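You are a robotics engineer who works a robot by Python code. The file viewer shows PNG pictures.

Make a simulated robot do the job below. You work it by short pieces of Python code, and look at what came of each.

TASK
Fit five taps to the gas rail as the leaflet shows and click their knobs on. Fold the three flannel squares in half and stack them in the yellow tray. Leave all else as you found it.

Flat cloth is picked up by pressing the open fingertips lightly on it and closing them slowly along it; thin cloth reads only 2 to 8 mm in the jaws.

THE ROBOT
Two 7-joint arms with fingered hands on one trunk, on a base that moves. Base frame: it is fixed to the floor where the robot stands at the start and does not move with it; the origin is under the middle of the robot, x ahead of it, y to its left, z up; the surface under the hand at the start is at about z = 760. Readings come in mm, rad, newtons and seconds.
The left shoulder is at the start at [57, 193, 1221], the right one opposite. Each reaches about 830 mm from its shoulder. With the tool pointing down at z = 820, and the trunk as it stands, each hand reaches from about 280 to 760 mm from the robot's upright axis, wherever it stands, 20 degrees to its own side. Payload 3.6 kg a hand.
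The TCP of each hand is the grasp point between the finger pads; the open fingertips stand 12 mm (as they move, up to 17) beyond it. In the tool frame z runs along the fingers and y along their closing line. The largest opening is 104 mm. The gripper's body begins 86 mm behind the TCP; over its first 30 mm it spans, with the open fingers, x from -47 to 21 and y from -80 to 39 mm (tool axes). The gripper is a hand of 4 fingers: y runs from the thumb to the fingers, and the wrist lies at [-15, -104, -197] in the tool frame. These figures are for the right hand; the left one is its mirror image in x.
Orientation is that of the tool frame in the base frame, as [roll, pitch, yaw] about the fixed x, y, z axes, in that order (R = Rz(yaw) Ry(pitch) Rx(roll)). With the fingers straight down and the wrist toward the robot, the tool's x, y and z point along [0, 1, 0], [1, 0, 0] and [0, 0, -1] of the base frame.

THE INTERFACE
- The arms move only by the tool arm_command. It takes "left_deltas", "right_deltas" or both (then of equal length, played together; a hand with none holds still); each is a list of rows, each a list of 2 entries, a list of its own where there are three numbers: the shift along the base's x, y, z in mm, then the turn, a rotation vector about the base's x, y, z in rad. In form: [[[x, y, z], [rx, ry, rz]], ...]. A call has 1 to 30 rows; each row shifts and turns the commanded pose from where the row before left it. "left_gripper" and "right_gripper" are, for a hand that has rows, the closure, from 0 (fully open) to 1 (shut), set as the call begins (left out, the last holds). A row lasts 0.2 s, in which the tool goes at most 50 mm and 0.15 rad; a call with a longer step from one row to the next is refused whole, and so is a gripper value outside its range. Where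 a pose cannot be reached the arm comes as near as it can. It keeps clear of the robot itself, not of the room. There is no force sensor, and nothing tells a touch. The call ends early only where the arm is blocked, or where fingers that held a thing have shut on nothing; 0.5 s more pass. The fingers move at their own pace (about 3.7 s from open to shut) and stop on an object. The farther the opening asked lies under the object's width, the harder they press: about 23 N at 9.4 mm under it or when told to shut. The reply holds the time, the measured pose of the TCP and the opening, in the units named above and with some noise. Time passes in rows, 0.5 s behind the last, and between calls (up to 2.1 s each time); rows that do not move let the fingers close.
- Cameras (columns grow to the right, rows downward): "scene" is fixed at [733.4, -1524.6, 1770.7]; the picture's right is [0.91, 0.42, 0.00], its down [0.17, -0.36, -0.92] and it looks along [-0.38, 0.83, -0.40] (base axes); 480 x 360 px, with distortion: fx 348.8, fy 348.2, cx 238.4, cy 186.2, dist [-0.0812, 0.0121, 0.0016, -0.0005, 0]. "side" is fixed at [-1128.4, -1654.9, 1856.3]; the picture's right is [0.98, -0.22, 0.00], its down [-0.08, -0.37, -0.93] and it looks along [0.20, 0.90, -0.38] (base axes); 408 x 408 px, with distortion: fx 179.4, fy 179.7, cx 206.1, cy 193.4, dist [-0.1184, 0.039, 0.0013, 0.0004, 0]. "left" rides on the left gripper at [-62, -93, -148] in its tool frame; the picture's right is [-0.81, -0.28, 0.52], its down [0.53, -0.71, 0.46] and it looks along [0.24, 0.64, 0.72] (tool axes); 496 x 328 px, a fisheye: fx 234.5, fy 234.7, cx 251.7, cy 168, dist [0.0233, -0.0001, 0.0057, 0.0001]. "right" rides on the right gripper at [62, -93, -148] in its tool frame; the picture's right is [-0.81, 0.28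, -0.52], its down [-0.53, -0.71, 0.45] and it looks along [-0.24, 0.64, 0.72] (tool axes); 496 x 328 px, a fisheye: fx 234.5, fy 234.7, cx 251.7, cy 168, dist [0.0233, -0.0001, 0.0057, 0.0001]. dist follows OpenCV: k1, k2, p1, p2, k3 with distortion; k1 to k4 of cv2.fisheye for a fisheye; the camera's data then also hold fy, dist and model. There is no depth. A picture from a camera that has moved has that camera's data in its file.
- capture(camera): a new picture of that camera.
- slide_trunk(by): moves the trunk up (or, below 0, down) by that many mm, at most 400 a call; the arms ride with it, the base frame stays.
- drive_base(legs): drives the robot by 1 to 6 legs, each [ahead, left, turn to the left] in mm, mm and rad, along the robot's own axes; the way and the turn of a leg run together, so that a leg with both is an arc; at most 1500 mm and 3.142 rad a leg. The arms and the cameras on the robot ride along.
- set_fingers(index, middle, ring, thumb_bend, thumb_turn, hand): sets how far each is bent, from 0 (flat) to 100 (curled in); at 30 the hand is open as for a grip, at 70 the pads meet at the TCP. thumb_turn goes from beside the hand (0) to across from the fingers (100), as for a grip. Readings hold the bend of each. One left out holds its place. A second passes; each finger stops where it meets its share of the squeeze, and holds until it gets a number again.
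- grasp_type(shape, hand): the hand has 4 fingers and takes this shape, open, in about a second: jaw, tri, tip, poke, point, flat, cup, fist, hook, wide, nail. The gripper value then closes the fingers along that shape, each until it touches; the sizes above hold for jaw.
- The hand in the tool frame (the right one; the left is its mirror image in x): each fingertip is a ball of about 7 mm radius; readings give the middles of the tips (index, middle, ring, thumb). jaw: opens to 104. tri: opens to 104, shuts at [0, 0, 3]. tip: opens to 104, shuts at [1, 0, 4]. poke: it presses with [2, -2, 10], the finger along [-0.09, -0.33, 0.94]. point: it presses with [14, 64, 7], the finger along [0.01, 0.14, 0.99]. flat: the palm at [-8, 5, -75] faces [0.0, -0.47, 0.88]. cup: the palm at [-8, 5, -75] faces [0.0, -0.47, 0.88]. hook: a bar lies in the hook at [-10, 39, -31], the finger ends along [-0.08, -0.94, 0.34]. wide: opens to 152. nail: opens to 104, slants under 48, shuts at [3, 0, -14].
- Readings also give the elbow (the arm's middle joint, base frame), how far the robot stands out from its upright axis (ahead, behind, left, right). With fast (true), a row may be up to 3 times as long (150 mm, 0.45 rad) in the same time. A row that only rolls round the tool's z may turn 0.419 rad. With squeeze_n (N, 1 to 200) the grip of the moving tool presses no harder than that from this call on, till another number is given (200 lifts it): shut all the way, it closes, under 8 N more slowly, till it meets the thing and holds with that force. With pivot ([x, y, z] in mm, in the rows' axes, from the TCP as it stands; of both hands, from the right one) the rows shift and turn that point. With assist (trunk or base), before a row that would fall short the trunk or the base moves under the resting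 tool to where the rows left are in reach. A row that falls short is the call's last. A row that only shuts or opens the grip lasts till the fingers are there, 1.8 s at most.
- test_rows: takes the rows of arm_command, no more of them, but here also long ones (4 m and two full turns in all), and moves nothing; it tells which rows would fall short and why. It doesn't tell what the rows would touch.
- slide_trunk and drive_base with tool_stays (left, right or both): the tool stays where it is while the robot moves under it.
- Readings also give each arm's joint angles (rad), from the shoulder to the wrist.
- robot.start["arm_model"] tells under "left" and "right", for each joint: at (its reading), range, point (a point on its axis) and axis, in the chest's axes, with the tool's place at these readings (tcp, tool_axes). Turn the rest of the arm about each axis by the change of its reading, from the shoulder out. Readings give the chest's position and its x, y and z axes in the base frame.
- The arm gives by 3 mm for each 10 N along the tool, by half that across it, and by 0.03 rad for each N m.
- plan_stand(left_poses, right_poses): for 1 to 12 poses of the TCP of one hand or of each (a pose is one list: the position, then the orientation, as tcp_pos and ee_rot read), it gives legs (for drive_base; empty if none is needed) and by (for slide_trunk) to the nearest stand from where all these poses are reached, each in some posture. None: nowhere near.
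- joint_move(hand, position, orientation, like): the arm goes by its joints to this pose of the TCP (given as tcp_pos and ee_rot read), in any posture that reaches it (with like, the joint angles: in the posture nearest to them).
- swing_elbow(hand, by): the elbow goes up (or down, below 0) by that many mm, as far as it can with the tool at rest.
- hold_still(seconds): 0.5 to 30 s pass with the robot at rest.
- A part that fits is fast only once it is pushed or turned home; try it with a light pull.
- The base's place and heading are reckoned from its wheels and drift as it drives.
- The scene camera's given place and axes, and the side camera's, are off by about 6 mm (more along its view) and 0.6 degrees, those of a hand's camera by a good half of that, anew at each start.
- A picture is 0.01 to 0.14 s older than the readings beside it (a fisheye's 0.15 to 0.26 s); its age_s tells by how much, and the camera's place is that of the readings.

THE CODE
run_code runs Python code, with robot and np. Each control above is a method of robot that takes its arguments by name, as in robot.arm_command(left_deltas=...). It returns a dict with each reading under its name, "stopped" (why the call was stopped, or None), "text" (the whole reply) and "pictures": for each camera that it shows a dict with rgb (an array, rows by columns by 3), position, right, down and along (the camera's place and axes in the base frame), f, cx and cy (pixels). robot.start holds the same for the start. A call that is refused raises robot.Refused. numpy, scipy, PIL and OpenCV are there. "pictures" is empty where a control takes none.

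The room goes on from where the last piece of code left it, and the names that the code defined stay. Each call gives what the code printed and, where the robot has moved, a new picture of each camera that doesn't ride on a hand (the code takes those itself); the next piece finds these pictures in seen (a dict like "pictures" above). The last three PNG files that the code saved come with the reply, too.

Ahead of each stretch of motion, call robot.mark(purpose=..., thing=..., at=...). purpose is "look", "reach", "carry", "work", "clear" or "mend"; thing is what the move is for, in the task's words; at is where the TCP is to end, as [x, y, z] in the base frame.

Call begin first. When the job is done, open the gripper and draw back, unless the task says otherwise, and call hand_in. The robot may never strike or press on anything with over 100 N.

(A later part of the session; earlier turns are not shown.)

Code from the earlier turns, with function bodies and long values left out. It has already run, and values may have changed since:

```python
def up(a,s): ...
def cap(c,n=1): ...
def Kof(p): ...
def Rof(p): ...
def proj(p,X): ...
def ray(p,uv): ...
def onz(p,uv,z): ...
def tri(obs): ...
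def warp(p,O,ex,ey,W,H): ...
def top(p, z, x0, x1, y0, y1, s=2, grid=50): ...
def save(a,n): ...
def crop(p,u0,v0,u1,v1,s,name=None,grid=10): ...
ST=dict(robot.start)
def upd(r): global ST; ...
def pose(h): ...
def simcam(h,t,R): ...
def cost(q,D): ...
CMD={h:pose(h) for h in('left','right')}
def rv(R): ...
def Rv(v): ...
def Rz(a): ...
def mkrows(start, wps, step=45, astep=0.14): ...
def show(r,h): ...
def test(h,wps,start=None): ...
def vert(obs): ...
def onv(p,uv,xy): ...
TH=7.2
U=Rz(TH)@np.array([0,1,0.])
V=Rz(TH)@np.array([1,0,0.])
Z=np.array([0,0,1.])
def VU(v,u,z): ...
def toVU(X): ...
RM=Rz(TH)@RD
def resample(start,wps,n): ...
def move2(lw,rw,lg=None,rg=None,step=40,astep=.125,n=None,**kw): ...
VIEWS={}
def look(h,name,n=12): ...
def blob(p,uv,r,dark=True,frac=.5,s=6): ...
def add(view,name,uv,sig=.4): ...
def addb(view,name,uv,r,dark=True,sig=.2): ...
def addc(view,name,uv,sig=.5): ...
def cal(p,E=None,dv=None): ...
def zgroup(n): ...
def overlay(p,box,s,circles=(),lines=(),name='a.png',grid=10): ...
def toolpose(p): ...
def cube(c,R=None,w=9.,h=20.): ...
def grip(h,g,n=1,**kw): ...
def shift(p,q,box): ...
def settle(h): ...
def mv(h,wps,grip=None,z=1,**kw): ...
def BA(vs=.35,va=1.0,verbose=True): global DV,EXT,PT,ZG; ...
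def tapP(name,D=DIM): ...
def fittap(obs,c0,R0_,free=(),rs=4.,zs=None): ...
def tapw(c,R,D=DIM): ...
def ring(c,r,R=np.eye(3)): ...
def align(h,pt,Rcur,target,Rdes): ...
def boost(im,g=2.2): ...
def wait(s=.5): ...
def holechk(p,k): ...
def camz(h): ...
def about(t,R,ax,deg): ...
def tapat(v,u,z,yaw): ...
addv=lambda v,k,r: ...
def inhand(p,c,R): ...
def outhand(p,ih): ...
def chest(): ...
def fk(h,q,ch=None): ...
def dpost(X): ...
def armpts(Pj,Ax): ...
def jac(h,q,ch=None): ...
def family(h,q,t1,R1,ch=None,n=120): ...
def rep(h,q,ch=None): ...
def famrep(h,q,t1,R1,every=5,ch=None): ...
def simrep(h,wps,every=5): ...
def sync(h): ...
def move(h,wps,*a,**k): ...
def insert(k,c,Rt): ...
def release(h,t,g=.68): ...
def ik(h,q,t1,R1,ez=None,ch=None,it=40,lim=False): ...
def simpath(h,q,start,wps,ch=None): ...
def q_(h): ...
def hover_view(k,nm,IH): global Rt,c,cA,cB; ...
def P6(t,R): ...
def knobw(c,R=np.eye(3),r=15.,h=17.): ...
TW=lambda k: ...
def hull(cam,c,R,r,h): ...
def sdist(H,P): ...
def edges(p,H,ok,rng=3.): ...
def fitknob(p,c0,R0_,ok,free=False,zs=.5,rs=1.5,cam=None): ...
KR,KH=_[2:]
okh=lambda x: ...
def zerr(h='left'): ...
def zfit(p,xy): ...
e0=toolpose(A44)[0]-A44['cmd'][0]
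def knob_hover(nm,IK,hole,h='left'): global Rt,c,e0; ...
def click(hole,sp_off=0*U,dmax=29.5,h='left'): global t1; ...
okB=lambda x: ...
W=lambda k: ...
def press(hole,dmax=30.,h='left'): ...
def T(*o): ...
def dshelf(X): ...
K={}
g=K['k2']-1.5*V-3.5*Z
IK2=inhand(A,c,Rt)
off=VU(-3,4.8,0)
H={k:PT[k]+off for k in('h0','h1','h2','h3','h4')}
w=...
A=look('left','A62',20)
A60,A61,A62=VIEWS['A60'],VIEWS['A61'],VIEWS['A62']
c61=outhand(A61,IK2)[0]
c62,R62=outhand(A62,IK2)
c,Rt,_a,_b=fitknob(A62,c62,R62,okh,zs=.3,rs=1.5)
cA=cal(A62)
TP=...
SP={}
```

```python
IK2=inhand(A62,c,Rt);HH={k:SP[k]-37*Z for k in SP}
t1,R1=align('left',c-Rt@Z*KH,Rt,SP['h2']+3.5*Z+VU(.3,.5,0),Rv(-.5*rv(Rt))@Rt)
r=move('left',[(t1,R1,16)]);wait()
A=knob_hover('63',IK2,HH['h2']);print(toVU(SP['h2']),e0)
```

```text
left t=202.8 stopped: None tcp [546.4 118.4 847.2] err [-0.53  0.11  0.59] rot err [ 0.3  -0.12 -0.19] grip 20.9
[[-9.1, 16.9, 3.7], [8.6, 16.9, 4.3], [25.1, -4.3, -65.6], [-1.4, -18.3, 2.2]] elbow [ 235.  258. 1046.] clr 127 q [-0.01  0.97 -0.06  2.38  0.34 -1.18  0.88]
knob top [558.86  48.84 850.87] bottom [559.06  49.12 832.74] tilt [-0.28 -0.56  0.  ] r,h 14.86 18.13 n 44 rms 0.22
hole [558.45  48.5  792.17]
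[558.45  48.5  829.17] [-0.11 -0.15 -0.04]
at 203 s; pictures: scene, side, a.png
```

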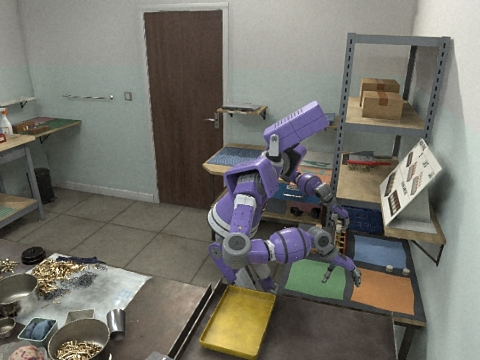

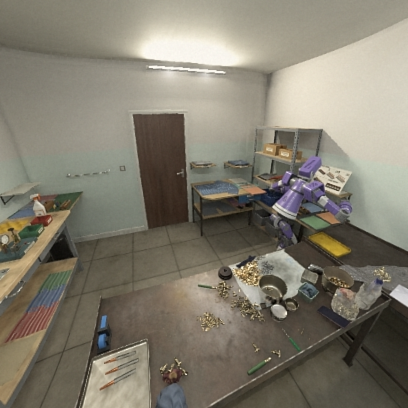

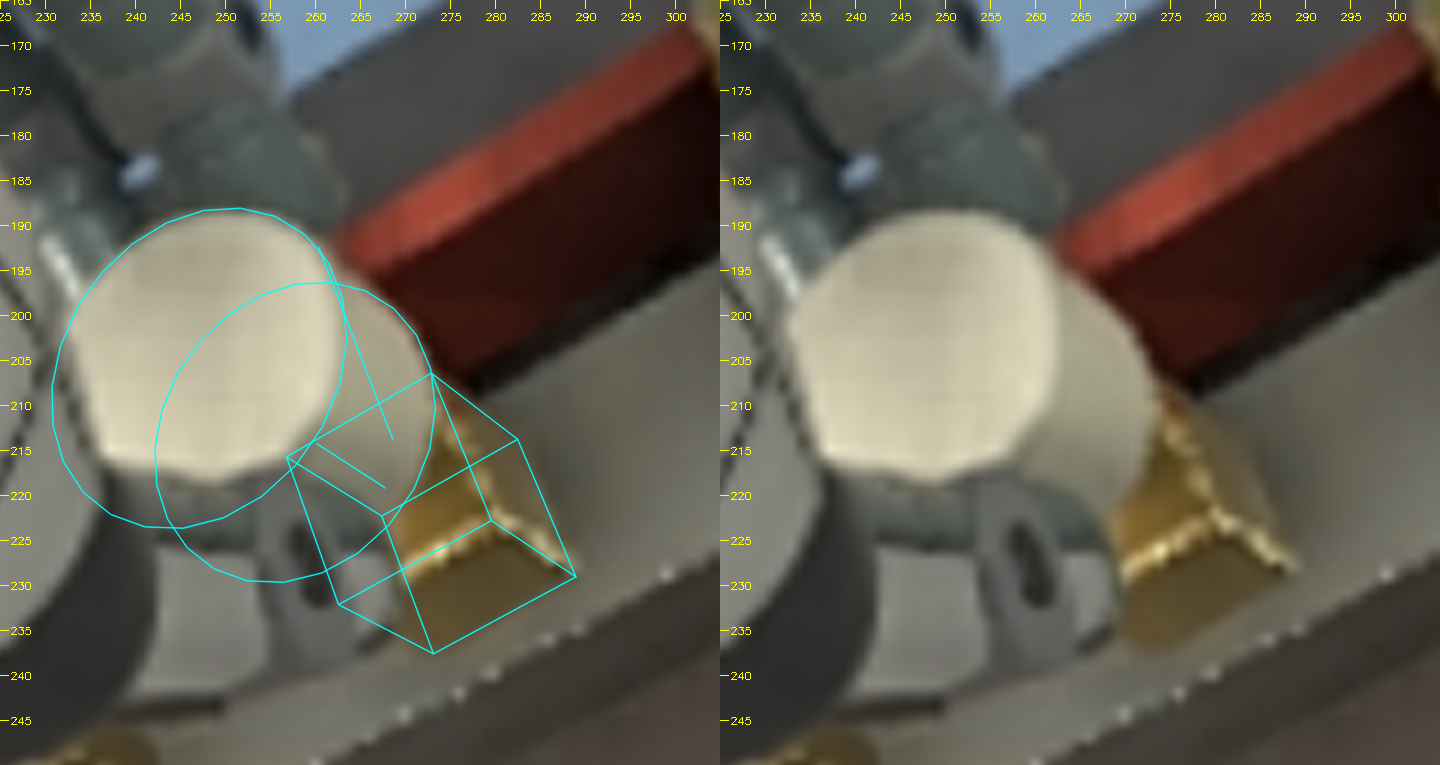

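```python
_=None
def zfit(p,xy):
    try:
        c0,R0_=outhand(p,IKc);c_,R_,_a,_b=fitknob(p,c0,R0_,okh,zs=2,rs=2);return toVU(c_).round(1)
    except Exception as e: return str(e)
IKc=IK2
ks=click(HH['h2'],VU(.6,.5,0),dmax=30)
print(ks)
```

```text
entry [ 0.04  0.01 -0.43]
press [ 3.   -0.19 11.98] F 41 hand depth 18.02092365879321
knob top [560.04  49.04 833.72] bottom [560.92  49.13 815.61] tilt [-0.25 -2.03  0.  ] r,h 14.86 18.13 n 39 rms 0.3
knob at [560.   49.  833.7]
knob top [559.45  48.38 837.12] bottom [560.08  48.19 819.  ] tilt [-1.18 -1.98  0.  ] r,h 14.86 18.13 n 43 rms 0.19
pull [ 1.25  0.07 -0.75] [559.5  48.4 837.1]
[546.5  118.22 826.63]
at 208 s; pictures: scene, side, a.png
```

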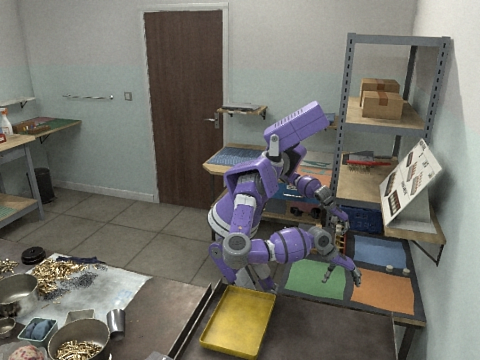

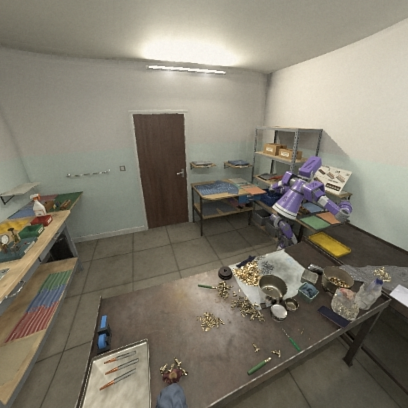

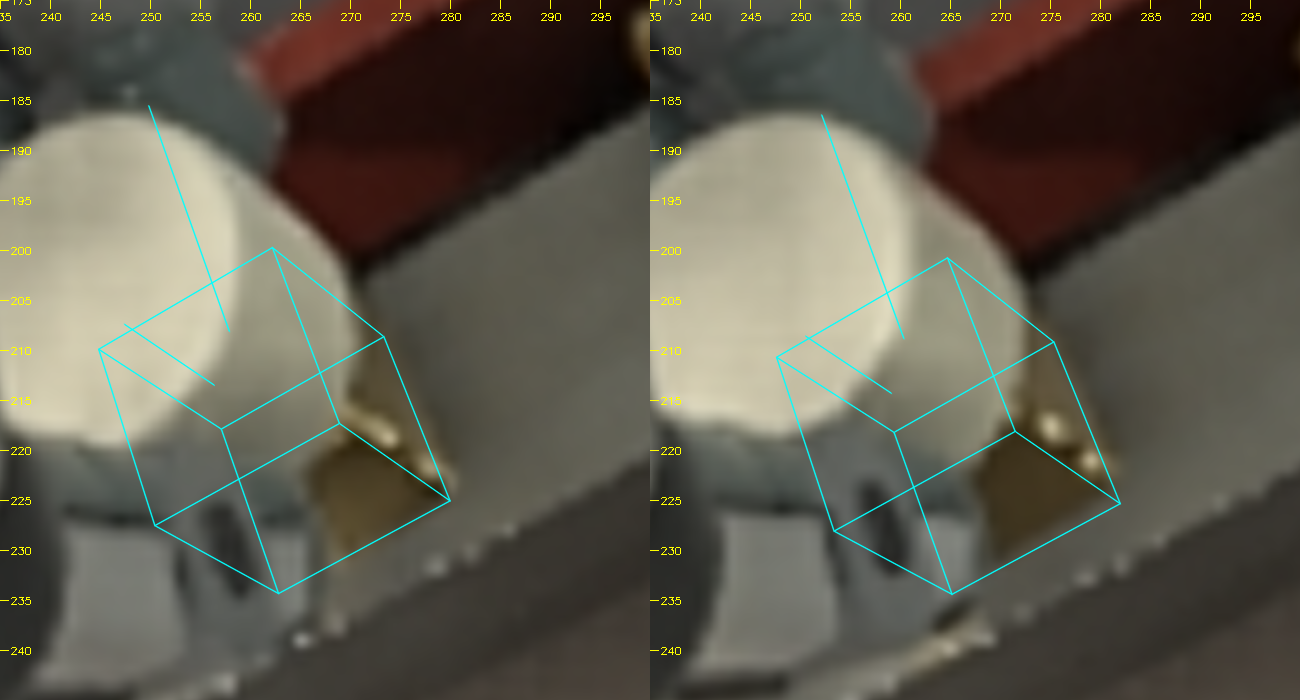

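```python
B=look('right','B64',16)
save(np.hstack([boost(crop(p,0,0,60,60,10,None,10)) for p in (VIEWS['B60'],B)]),'a.png')
h3=PT['h3']+VU(-3.4,5.7,0)
c3,_r,_a,_b=fitknob(A62,h3+43*Z,np.eye(3),lambda x:x[1]>250,zs=5,rs=.5)
Q=look('left','Q2',24)
save(np.hstack([boost(crop(p,255,195,295,240,16,None,5),1.6) for p in (VIEWS['P'],Q)]),'b.png')
for p in (VIEWS['P'],Q): print(proj(cal(p),np.array([HH['h2']+VU(-9,-9,z) for z in (0,3)]+[HH['h2']+VU(9,-9,0),HH['h2']+VU(-9,9,0)])).round(1).tolist())
```

```text
knob top [557.96 102.08 837.12] bottom [557.95 102.07 818.99] tilt [-0.04  0.03  0.  ] r,h 14.86 18.13 n 78 rms 0.21
[[280.1, 225.2], [278.8, 224.2], [273.5, 208.8], [263.0, 234.4]]
[[282.2, 225.4], [280.8, 224.5], [275.5, 209.3], [265.3, 234.5]]
at 208 s; pictures: a.png, b.png
```

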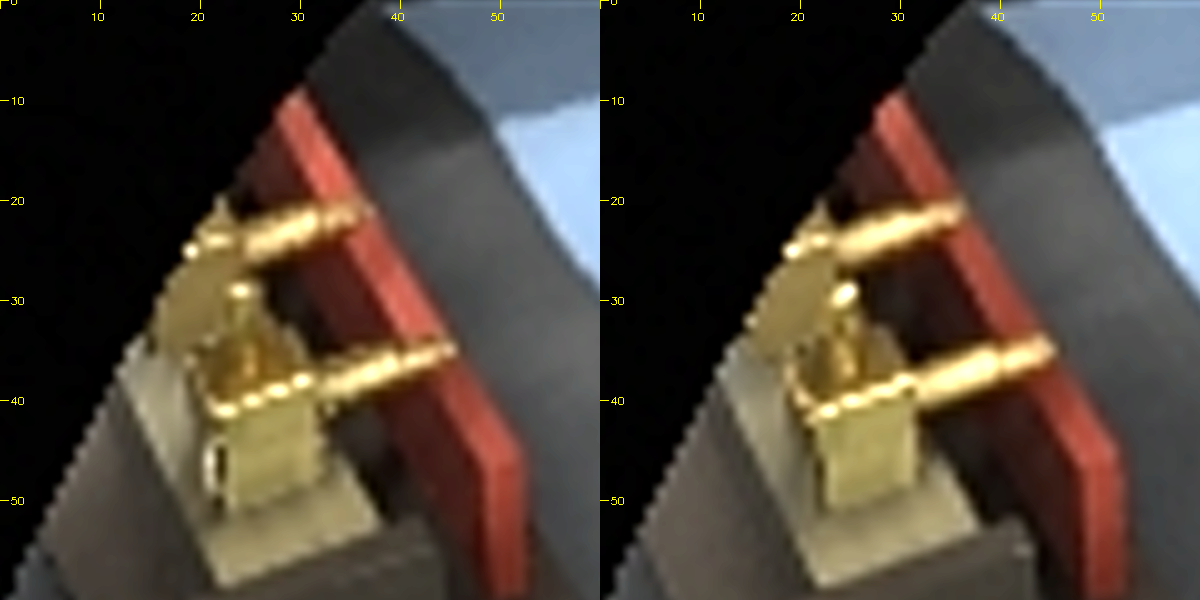

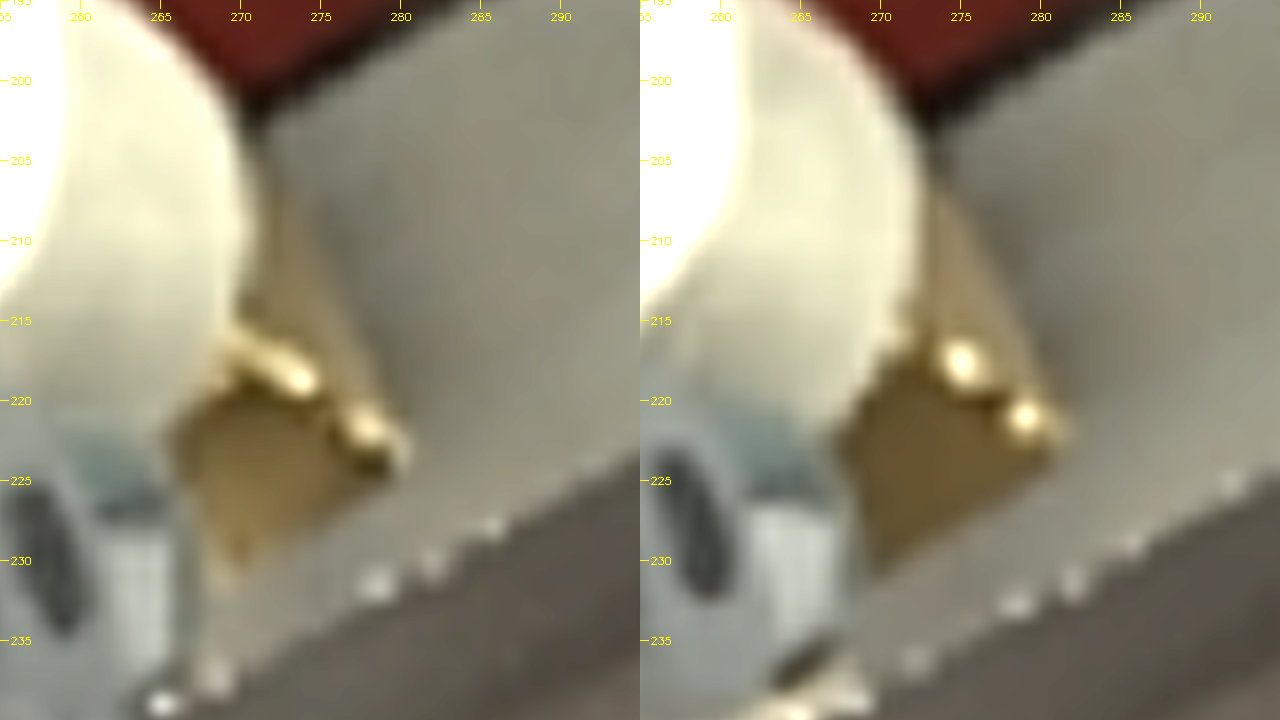

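```python
robot.mark(purpose='work',thing='knob',at=list(ks-3*Z))
r=move('left',[(ks-3*Z,None,4)],quiet=True);print(zerr())
robot.mark(purpose='clear',thing='knob',at=list(ks+30*Z))
release('left',ks,.58);print(ST['left_grip_width'])
g=K['k3']-1.5*V-3.5*Z
w=[(ks+14*Z,None,14),(ks+30*Z,RM,16)]
r=move('left',w,quiet=True);wait()
A=look('left','A65',12)
c3,_r,_a,_b=fitknob(A,HH['h2']+44*Z,np.eye(3),lambda x:x[0]>262 or x[1]<208,zs=5,rs=.5)
overlay(A,(220,170,420,328),6,lines=sum([tapw(HH[k]+22.4*Z,Rz(TH)) for k in('h0','h1','h2')],[])+knobw(c3,h=18),name='a.png',grid=10)
w=[(VU(620,15,858),RM,45),(VU(690,-50,846),None,45),(VU(770,-103,812),None,45),(g+23*Z,None,25),(g,None,9)]
o=simrep('left',w);print(min(dshelf(armpts(*fk('left',x)[2:])).min() for x in o))
```

```text
[ 1.32 -0.35  3.36]
left t=210.2 stopped: None tcp [545.8 119.  826.4] err [-0.7   0.78 -0.23] rot err [ 0.1   0.06 -0.2 ] grip 44.2
[[-8.5, 29.4, 3.6], [8.7, 29.0, 4.4], [25.0, -7.0, -56.1], [-0.2, -30.4, 3.3]]
44.2
knob top [558.61  47.67 836.22] bottom [558.66  47.63 818.09] tilt [-0.1  -0.16  0.  ] r,h 14.86 18.13 n 52 rms 0.3
min clr 105 at 2/13 end elbow [455.  40. 989.] clr 164 q [ 1.04  0.27 -0.63  1.17  0.18 -1.06  0.65]
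79.84278163916653
at 212 s; pictures: scene, side, a.png
```

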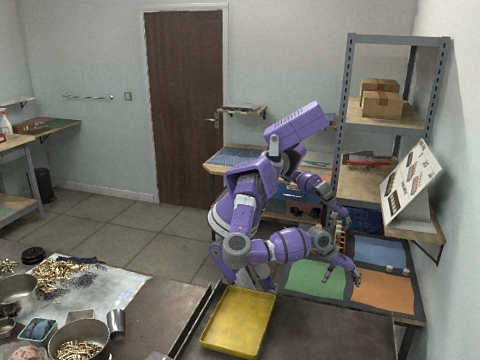

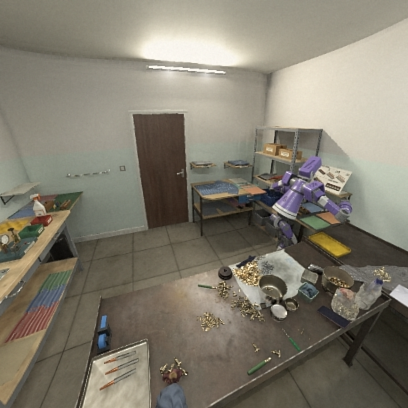

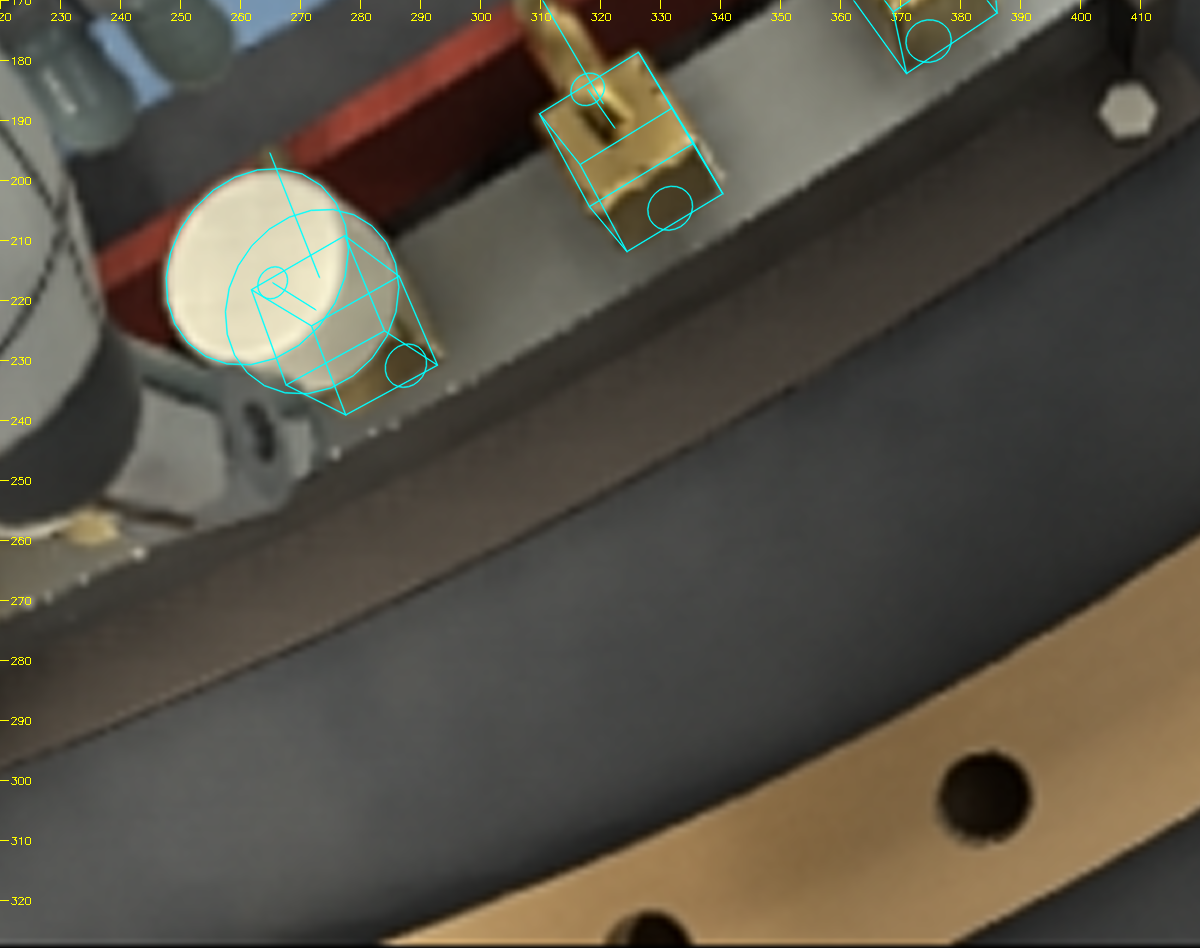

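```python
robot.mark(purpose='reach',thing='knob',at=list(g))
r=move('left',w,grip=.58)
grip('left',1.0);wait()
A=look('left','A66',16)
c,Rt,_a,_b=fitknob(A,K['k3'],np.eye(3),okh,zs=.3,rs=1.0);IK3=inhand(A,c,Rt);print(IK3[0],toVU(toolpose(A)[0]-g))
overlay(A,(200,110,320,250),6,lines=knobw(c,Rt,h=18)+knobw(K['k4'],h=18),name='a.png',grid=5)
S=cap('scene',12);S['h']='scene';crop(S,290,190,450,290,7,'b.png')
```

```text
left t=214.5 stopped: None tcp [820.2 -12.5 774.1] err [-0.2   0.1  -0.42] rot err [-0.24  0.06 -0.31] grip 44.2
left t=216.2 stopped: None tcp [820.2 -12.3 774.4] err [-0.2   0.3  -0.12] rot err [-0.23 -0.01 -0.2 ] grip 20.9
[[-9.6, 17.3, 4.0], [10.1, 18.0, 3.7], [25.6, -7.6, -61.4], [-0.8, -18.0, 1.8]]
knob top [ 814.74 -115.4   778.03] bottom [ 814.72 -115.    759.9 ] tilt [1.27 0.05 0.  ] r,h 14.86 18.13 n 43 rms 0.18
[ 0.26  2.35 -4.01] [ 0.04 -0.34 -0.5 ]
at 217 s; pictures: scene, side, a.png, b.png
```

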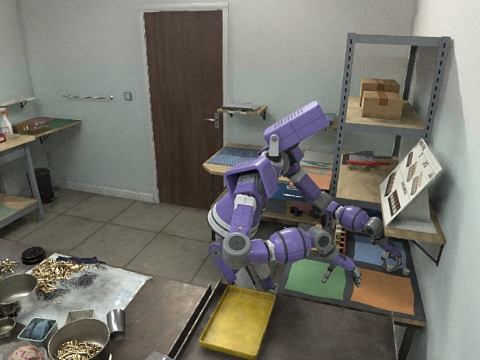

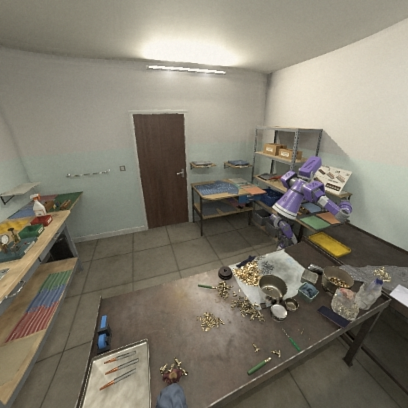

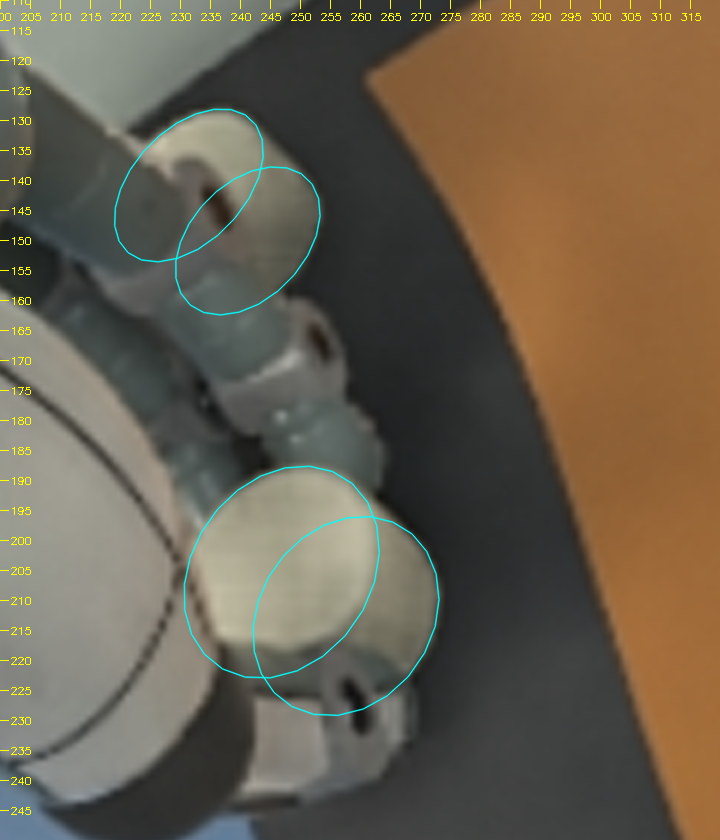

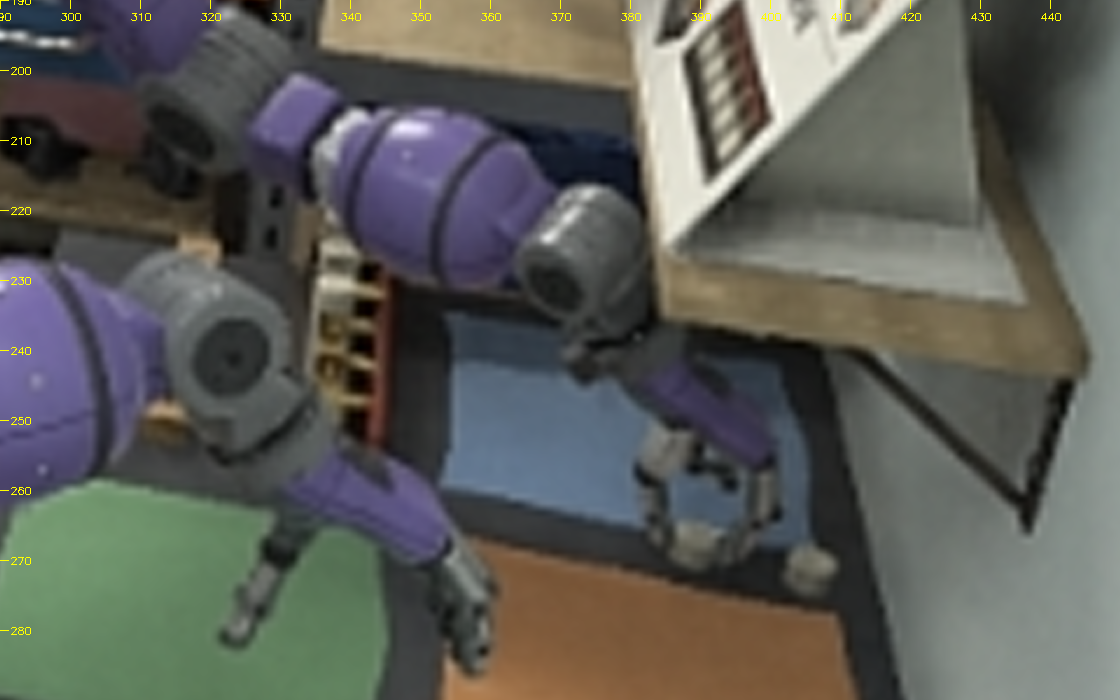

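```python
t1,R1=align('left',c-Rt@Z*KH,Rt,SP['h1']+4*Z+VU(.3,.5,0),Rv(-.5*rv(Rt))@Rt)
w=[(g+10*Z-3*V,None,11),(VU(780,-105,802),None,36),(VU(690,-65,843),None,45),(VU(610,-25,855),R1,45),(t1+12*V+3*Z,R1,28),(t1,R1,13)]
robot.mark(purpose='carry',thing='knob',at=list(t1))
r=move('left',w);wait()
A=knob_hover('67',IK3,HH['h1']);print(toVU(SP['h1']),e0)
```

```text
left t=219.3 stopped: None tcp [554.   64.5 848.1] err [0.53 0.12 0.3 ] rot err [-0.17 -0.02 -0.2 ] grip 20.9
[[-9.6, 17.3, 4.0], [9.2, 16.8, 2.7], [25.0, -4.7, -65.0], [-0.8, -18.0, 1.8]] elbow [ 264.  229. 1009.] clr 148 q [ 0.21  0.86 -0.3   2.41  0.23 -1.36  0.92]
knob top [560.34  -5.71 852.49] bottom [560.19  -5.15 834.36] tilt [1.15 0.4  0.  ] r,h 14.86 18.13 n 43 rms 0.12
hole [559.25  -5.83 792.19]
[559.25  -5.83 829.19] [ 0.66 -0.22  0.67]
at 220 s; pictures: scene, side, a.png
```

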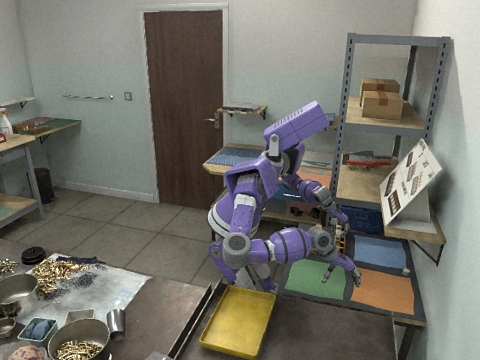

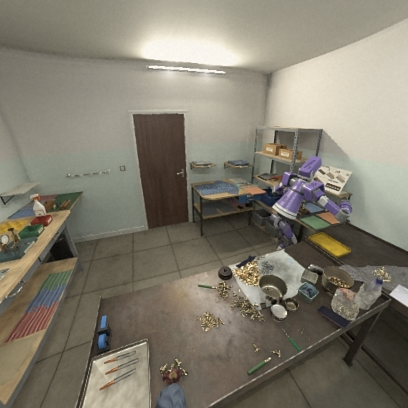

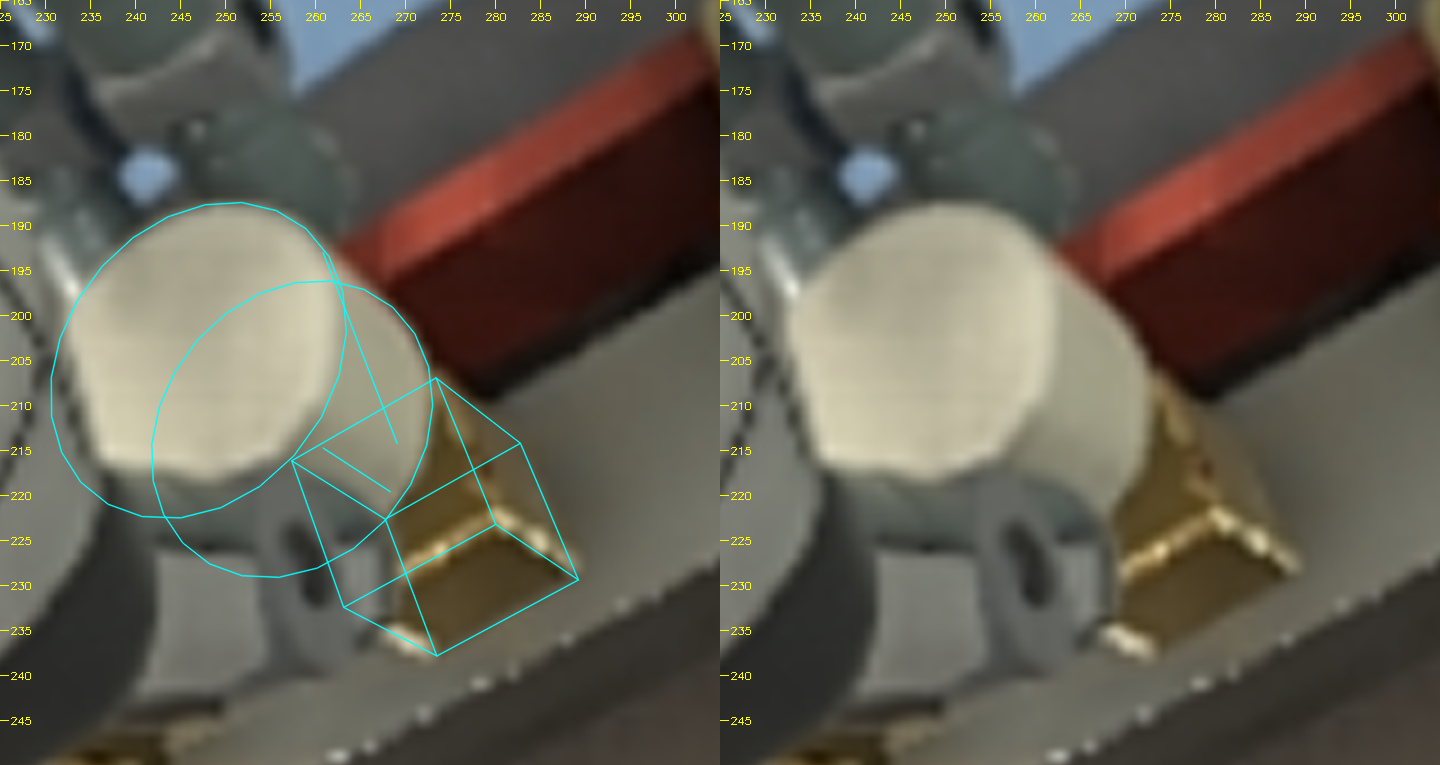

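```python
IKc=IK3
ks=click(HH['h1'],VU(1.0,.6,0),dmax=30.5)
print(ks)
if ks is not False:
    save(np.hstack([boost(crop(p,255,195,295,240,16,None,5),1.6) for p in (VIEWS['P'],VIEWS['Q'])]),'b.png')
    for p in (VIEWS['P'],VIEWS['Q']): print(proj(cal(p),np.array([HH['h1']+VU(-9,-9,z) for z in (0,3)])).round(1).tolist())
    B=look('right','B68',16)
    save(np.hstack([boost(crop(p,0,0,60,60,10,None,10)) for p in (VIEWS['B64'],B)]),'c.png')
```

```text
entry [-0.47  0.12 -0.96]
press [ 2.57  0.14 12.69] F 43 hand depth 17.811025637146827
knob top [559.92  -5.12 834.53] bottom [560.57  -5.04 816.41] tilt [ 0.27 -0.87  0.  ] r,h 14.86 18.13 n 39 rms 0.16
knob at [559.9  -5.1 834.5]
knob top [558.25  -6.52 838.8 ] bottom [558.77  -6.19 820.67] tilt [ 0.92 -1.33  0.  ] r,h 14.86 18.13 n 42 rms 0.26
pull [ 0.55 -0.23 -0.81] [558.3  -6.5 838.8]
[552.96  64.44 826.41]
[[280.3, 224.7], [278.9, 223.7]]
[[281.6, 225.0], [280.3, 224.1]]
at 225 s; pictures: scene, side, a.png, b.png, c.png
```

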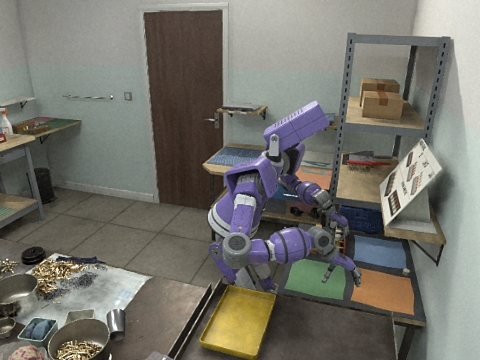

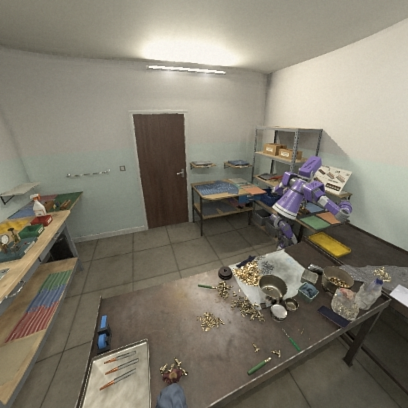

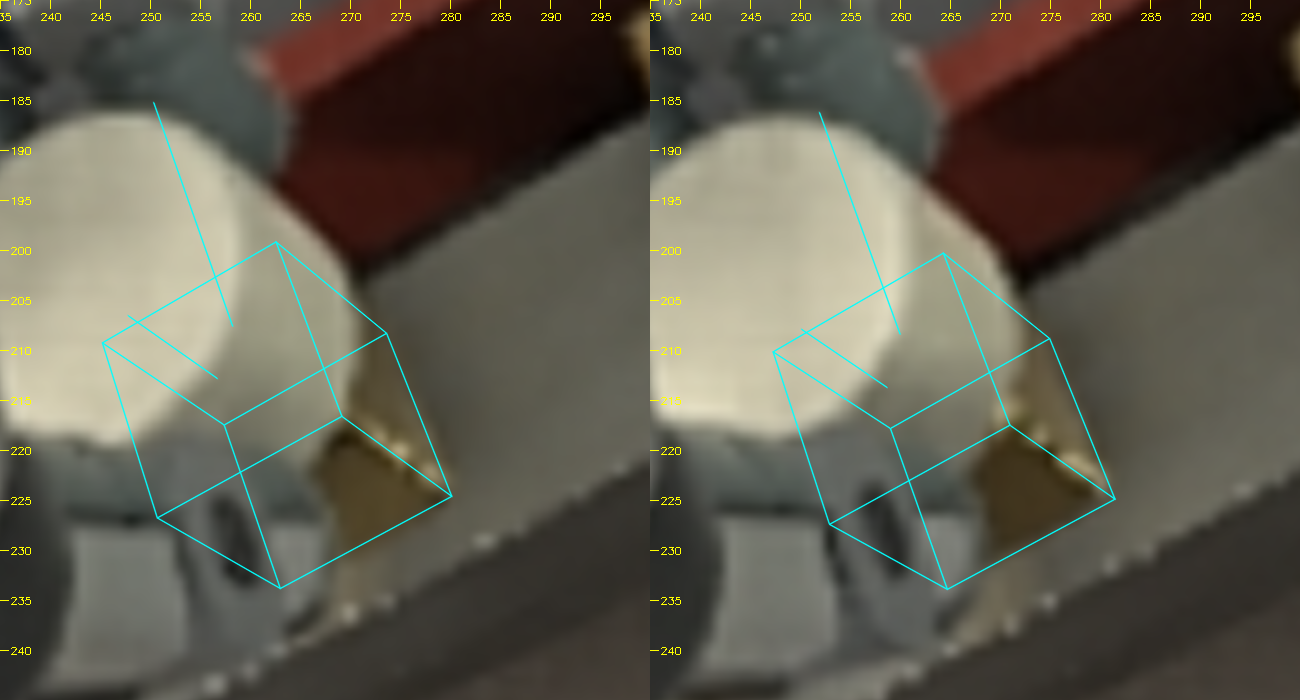

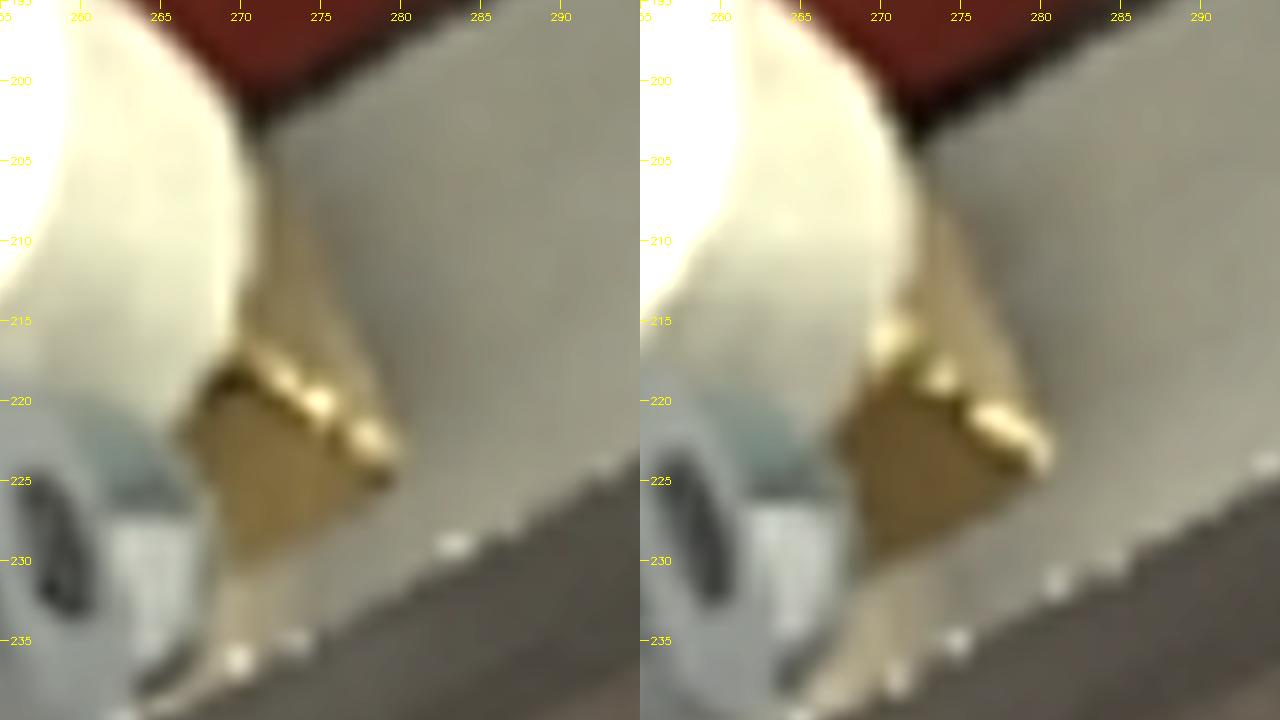

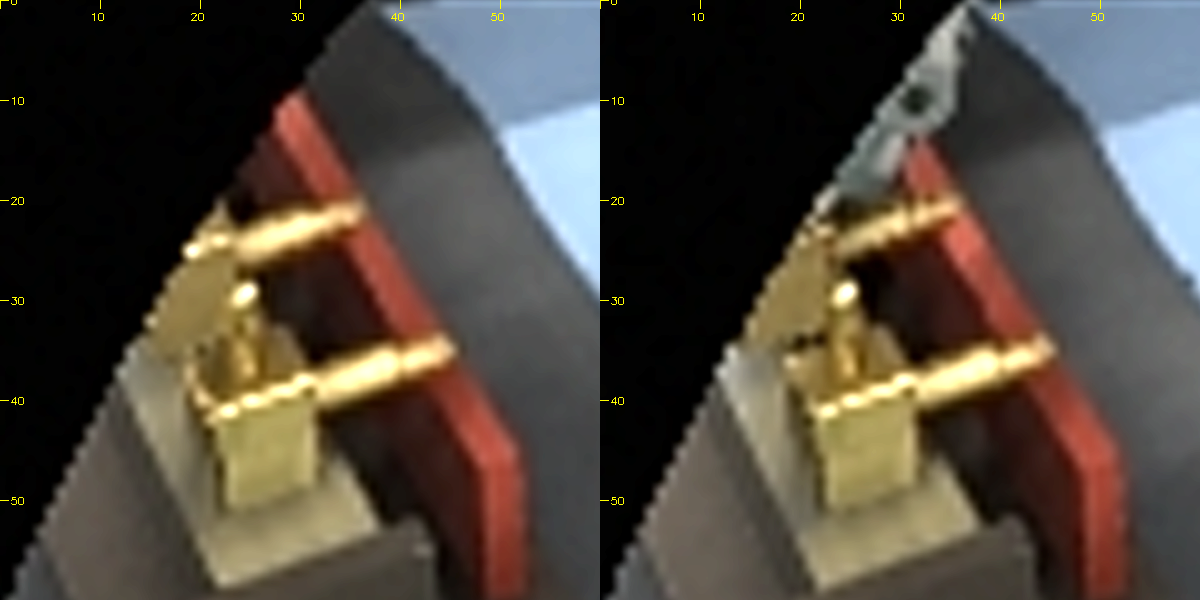

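```python
r=move('left',[(CMD['left'][0]+3*Z,None,4)],quiet=True);wait();print(zerr())
Q2=look('left','Q2',12);B=look('right','B69',16)
save(np.hstack([boost(crop(p,255,195,295,240,16,None,5),1.6) for p in (VIEWS['P'],Q2)]),'b.png')
print(proj(cal(Q2),np.array([HH['h1']+VU(-9,-9,z) for z in (0,3)])).round(1).tolist())
save(np.hstack([boost(crop(p,0,0,60,60,10,None,10)) for p in (VIEWS['B64'],B)]),'c.png')
```

```text
[ 0.72  0.24 -0.31]
[[283.6, 226.0], [282.4, 225.1]]
at 226 s; pictures: scene, side, b.png, c.png
```

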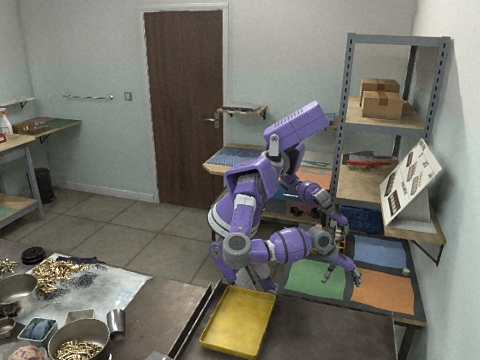

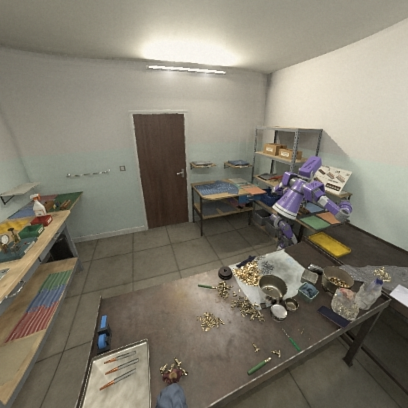

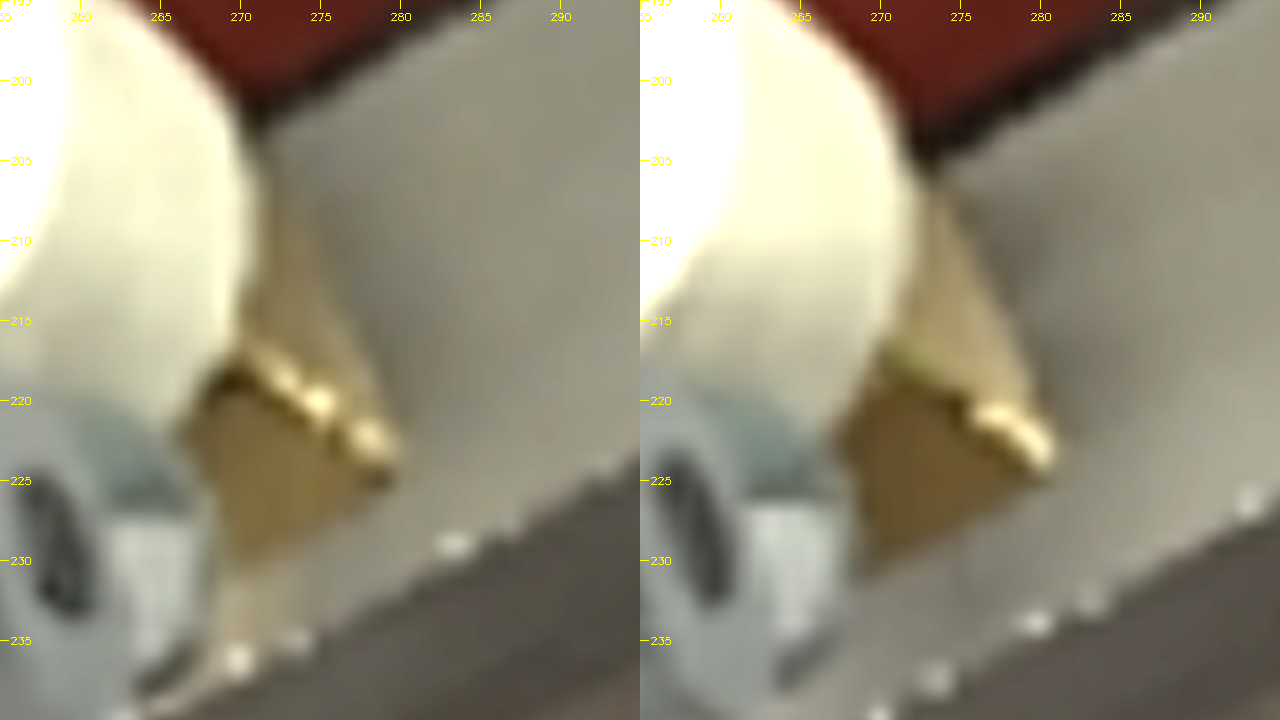

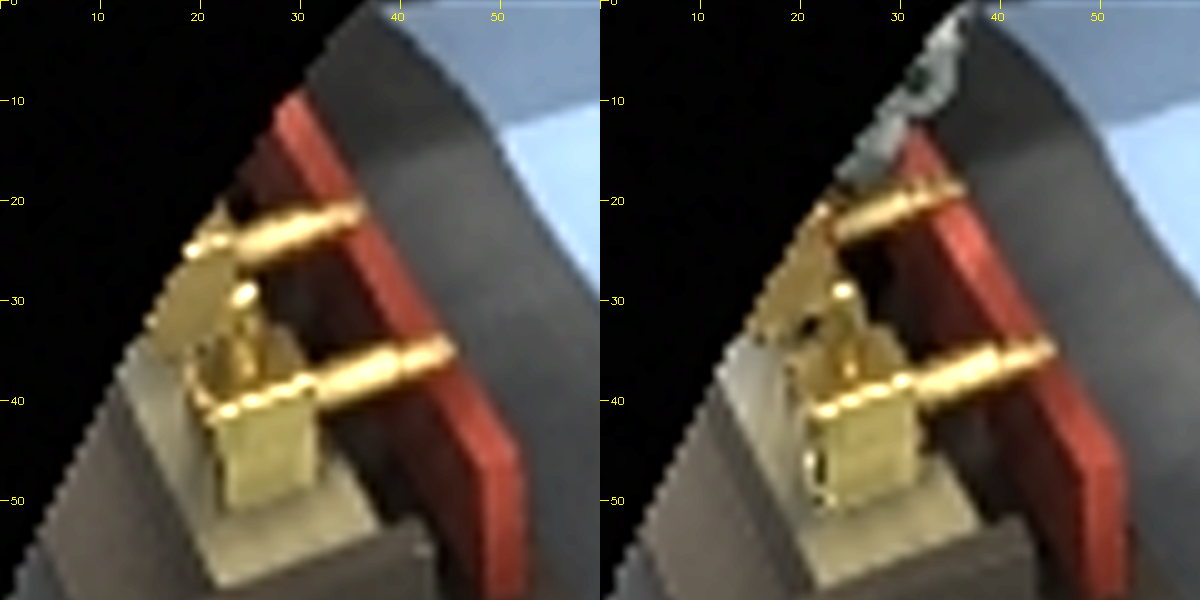

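```python
robot.mark(purpose='work',thing='knob',at=list(ks-3*Z))
r=move('left',[(ks-3*Z,None,4.5)],quiet=True);print(zerr())
robot.mark(purpose='clear',thing='knob',at=list(ks+30*Z))
release('left',ks,.59)
r=move('left',[(ks+14*Z,None,14),(ks+30*Z,RM,16)],quiet=True);wait()
A=look('left','A70',12)
c3,_r,_a,_b=fitknob(A,HH['h1']+44*Z,np.eye(3),lambda x:x[0]>262 or x[1]<208,zs=5,rs=.5)
overlay(A,(220,150,380,280),6,lines=sum([tapw(HH[k]+22.4*Z,Rz(TH)) for k in('h0','h1')],[])+knobw(c3,h=18),name='a.png',grid=10)
def armsph(h,q,ch=None):
    t,R,P,Ax=fk(h,q,ch);e=P[5]+Ax[4]*((P[3]-P[5])@Ax[4]);d=(e-P[5])/np.linalg.norm(e-P[5])
    s=np.array([0,40,60,80,100,125,150,180,220]);rr=np.array([43,38,50,57,58,57,50,38,38])
    return np.vstack([P[5]+np.outer(s,d),e,P[3]]),np.r_[rr,50,55]
def shelfclr(h,o,ch=None):
    return np.array([ (lambda X,rr:(dshelf(X+3*V)-rr).min())(*armsph(h,x,ch)) for x in o])
def tiltR(deg,R=None): return Rv(-np.radians(deg)*U)@(RM if R is None else R)
print(toVU(tiltR(15)@Z))
g=K['k4']-1.8*V-3.5*Z
for tl,zz in((0,19),(10,16),(16,13)):
    w=[(VU(620,-35,858),RM,45),(VU(700,-70,838),tiltR(tl/2),45),(VU(790,-108,800),tiltR(tl),45),(g+zz*Z-30*V,None,35),(g+zz*Z,None,30),(g,RM,8)]
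    o=simpath('left',q_('left'),CMD['left'],w);print(tl,shelfclr('left',o).round(),rep('left',o[-1]))
```

```text
[0.98 0.16 3.36]
left t=228.2 stopped: None tcp [553.3  64.6 827.4] err [0.34 0.16 0.99] rot err [ 0.17  0.19 -0.19] grip 44.1
[[-8.3, 29.1, 3.9], [7.9, 29.1, 3.8], [25.0, -6.3, -57.3], [0.0, -28.7, 3.2]]
knob top [558.78  -5.82 836.5 ] bottom [558.83  -5.87 818.37] tilt [-0.16 -0.18  0.  ] r,h 14.86 18.13 n 51 rms 0.24
[ 0.26  0.   -0.97]
0 [199. 167. 129.  92.  68.  50.  42.  35.  33.  15.  18.  22.  25.] elbow [ 519.  -36. 1066.] clr 234 q [ 1.39  0.06 -0.62  0.41  0.27 -0.72  0.47]
10 [199. 167. 138. 110.  94.  82.  77.  65.  62.  51.  45.  39.  33.  25.] elbow [ 519.  -36. 1066.] clr 235 q [ 1.39  0.06 -0.62  0.41  0.27 -0.72  0.47]
16 [199. 167. 151. 136. 122. 109. 102. 100.  90.  85.  83.  74.  66.  58.  50.  42.  34.  25.] elbow [ 519.  -36. 1066.] clr 234 q [ 1.39  0.06 -0.62  0.41  0.27 -0.72  0.47]
at 230 s; pictures: scene, side, a.png
```

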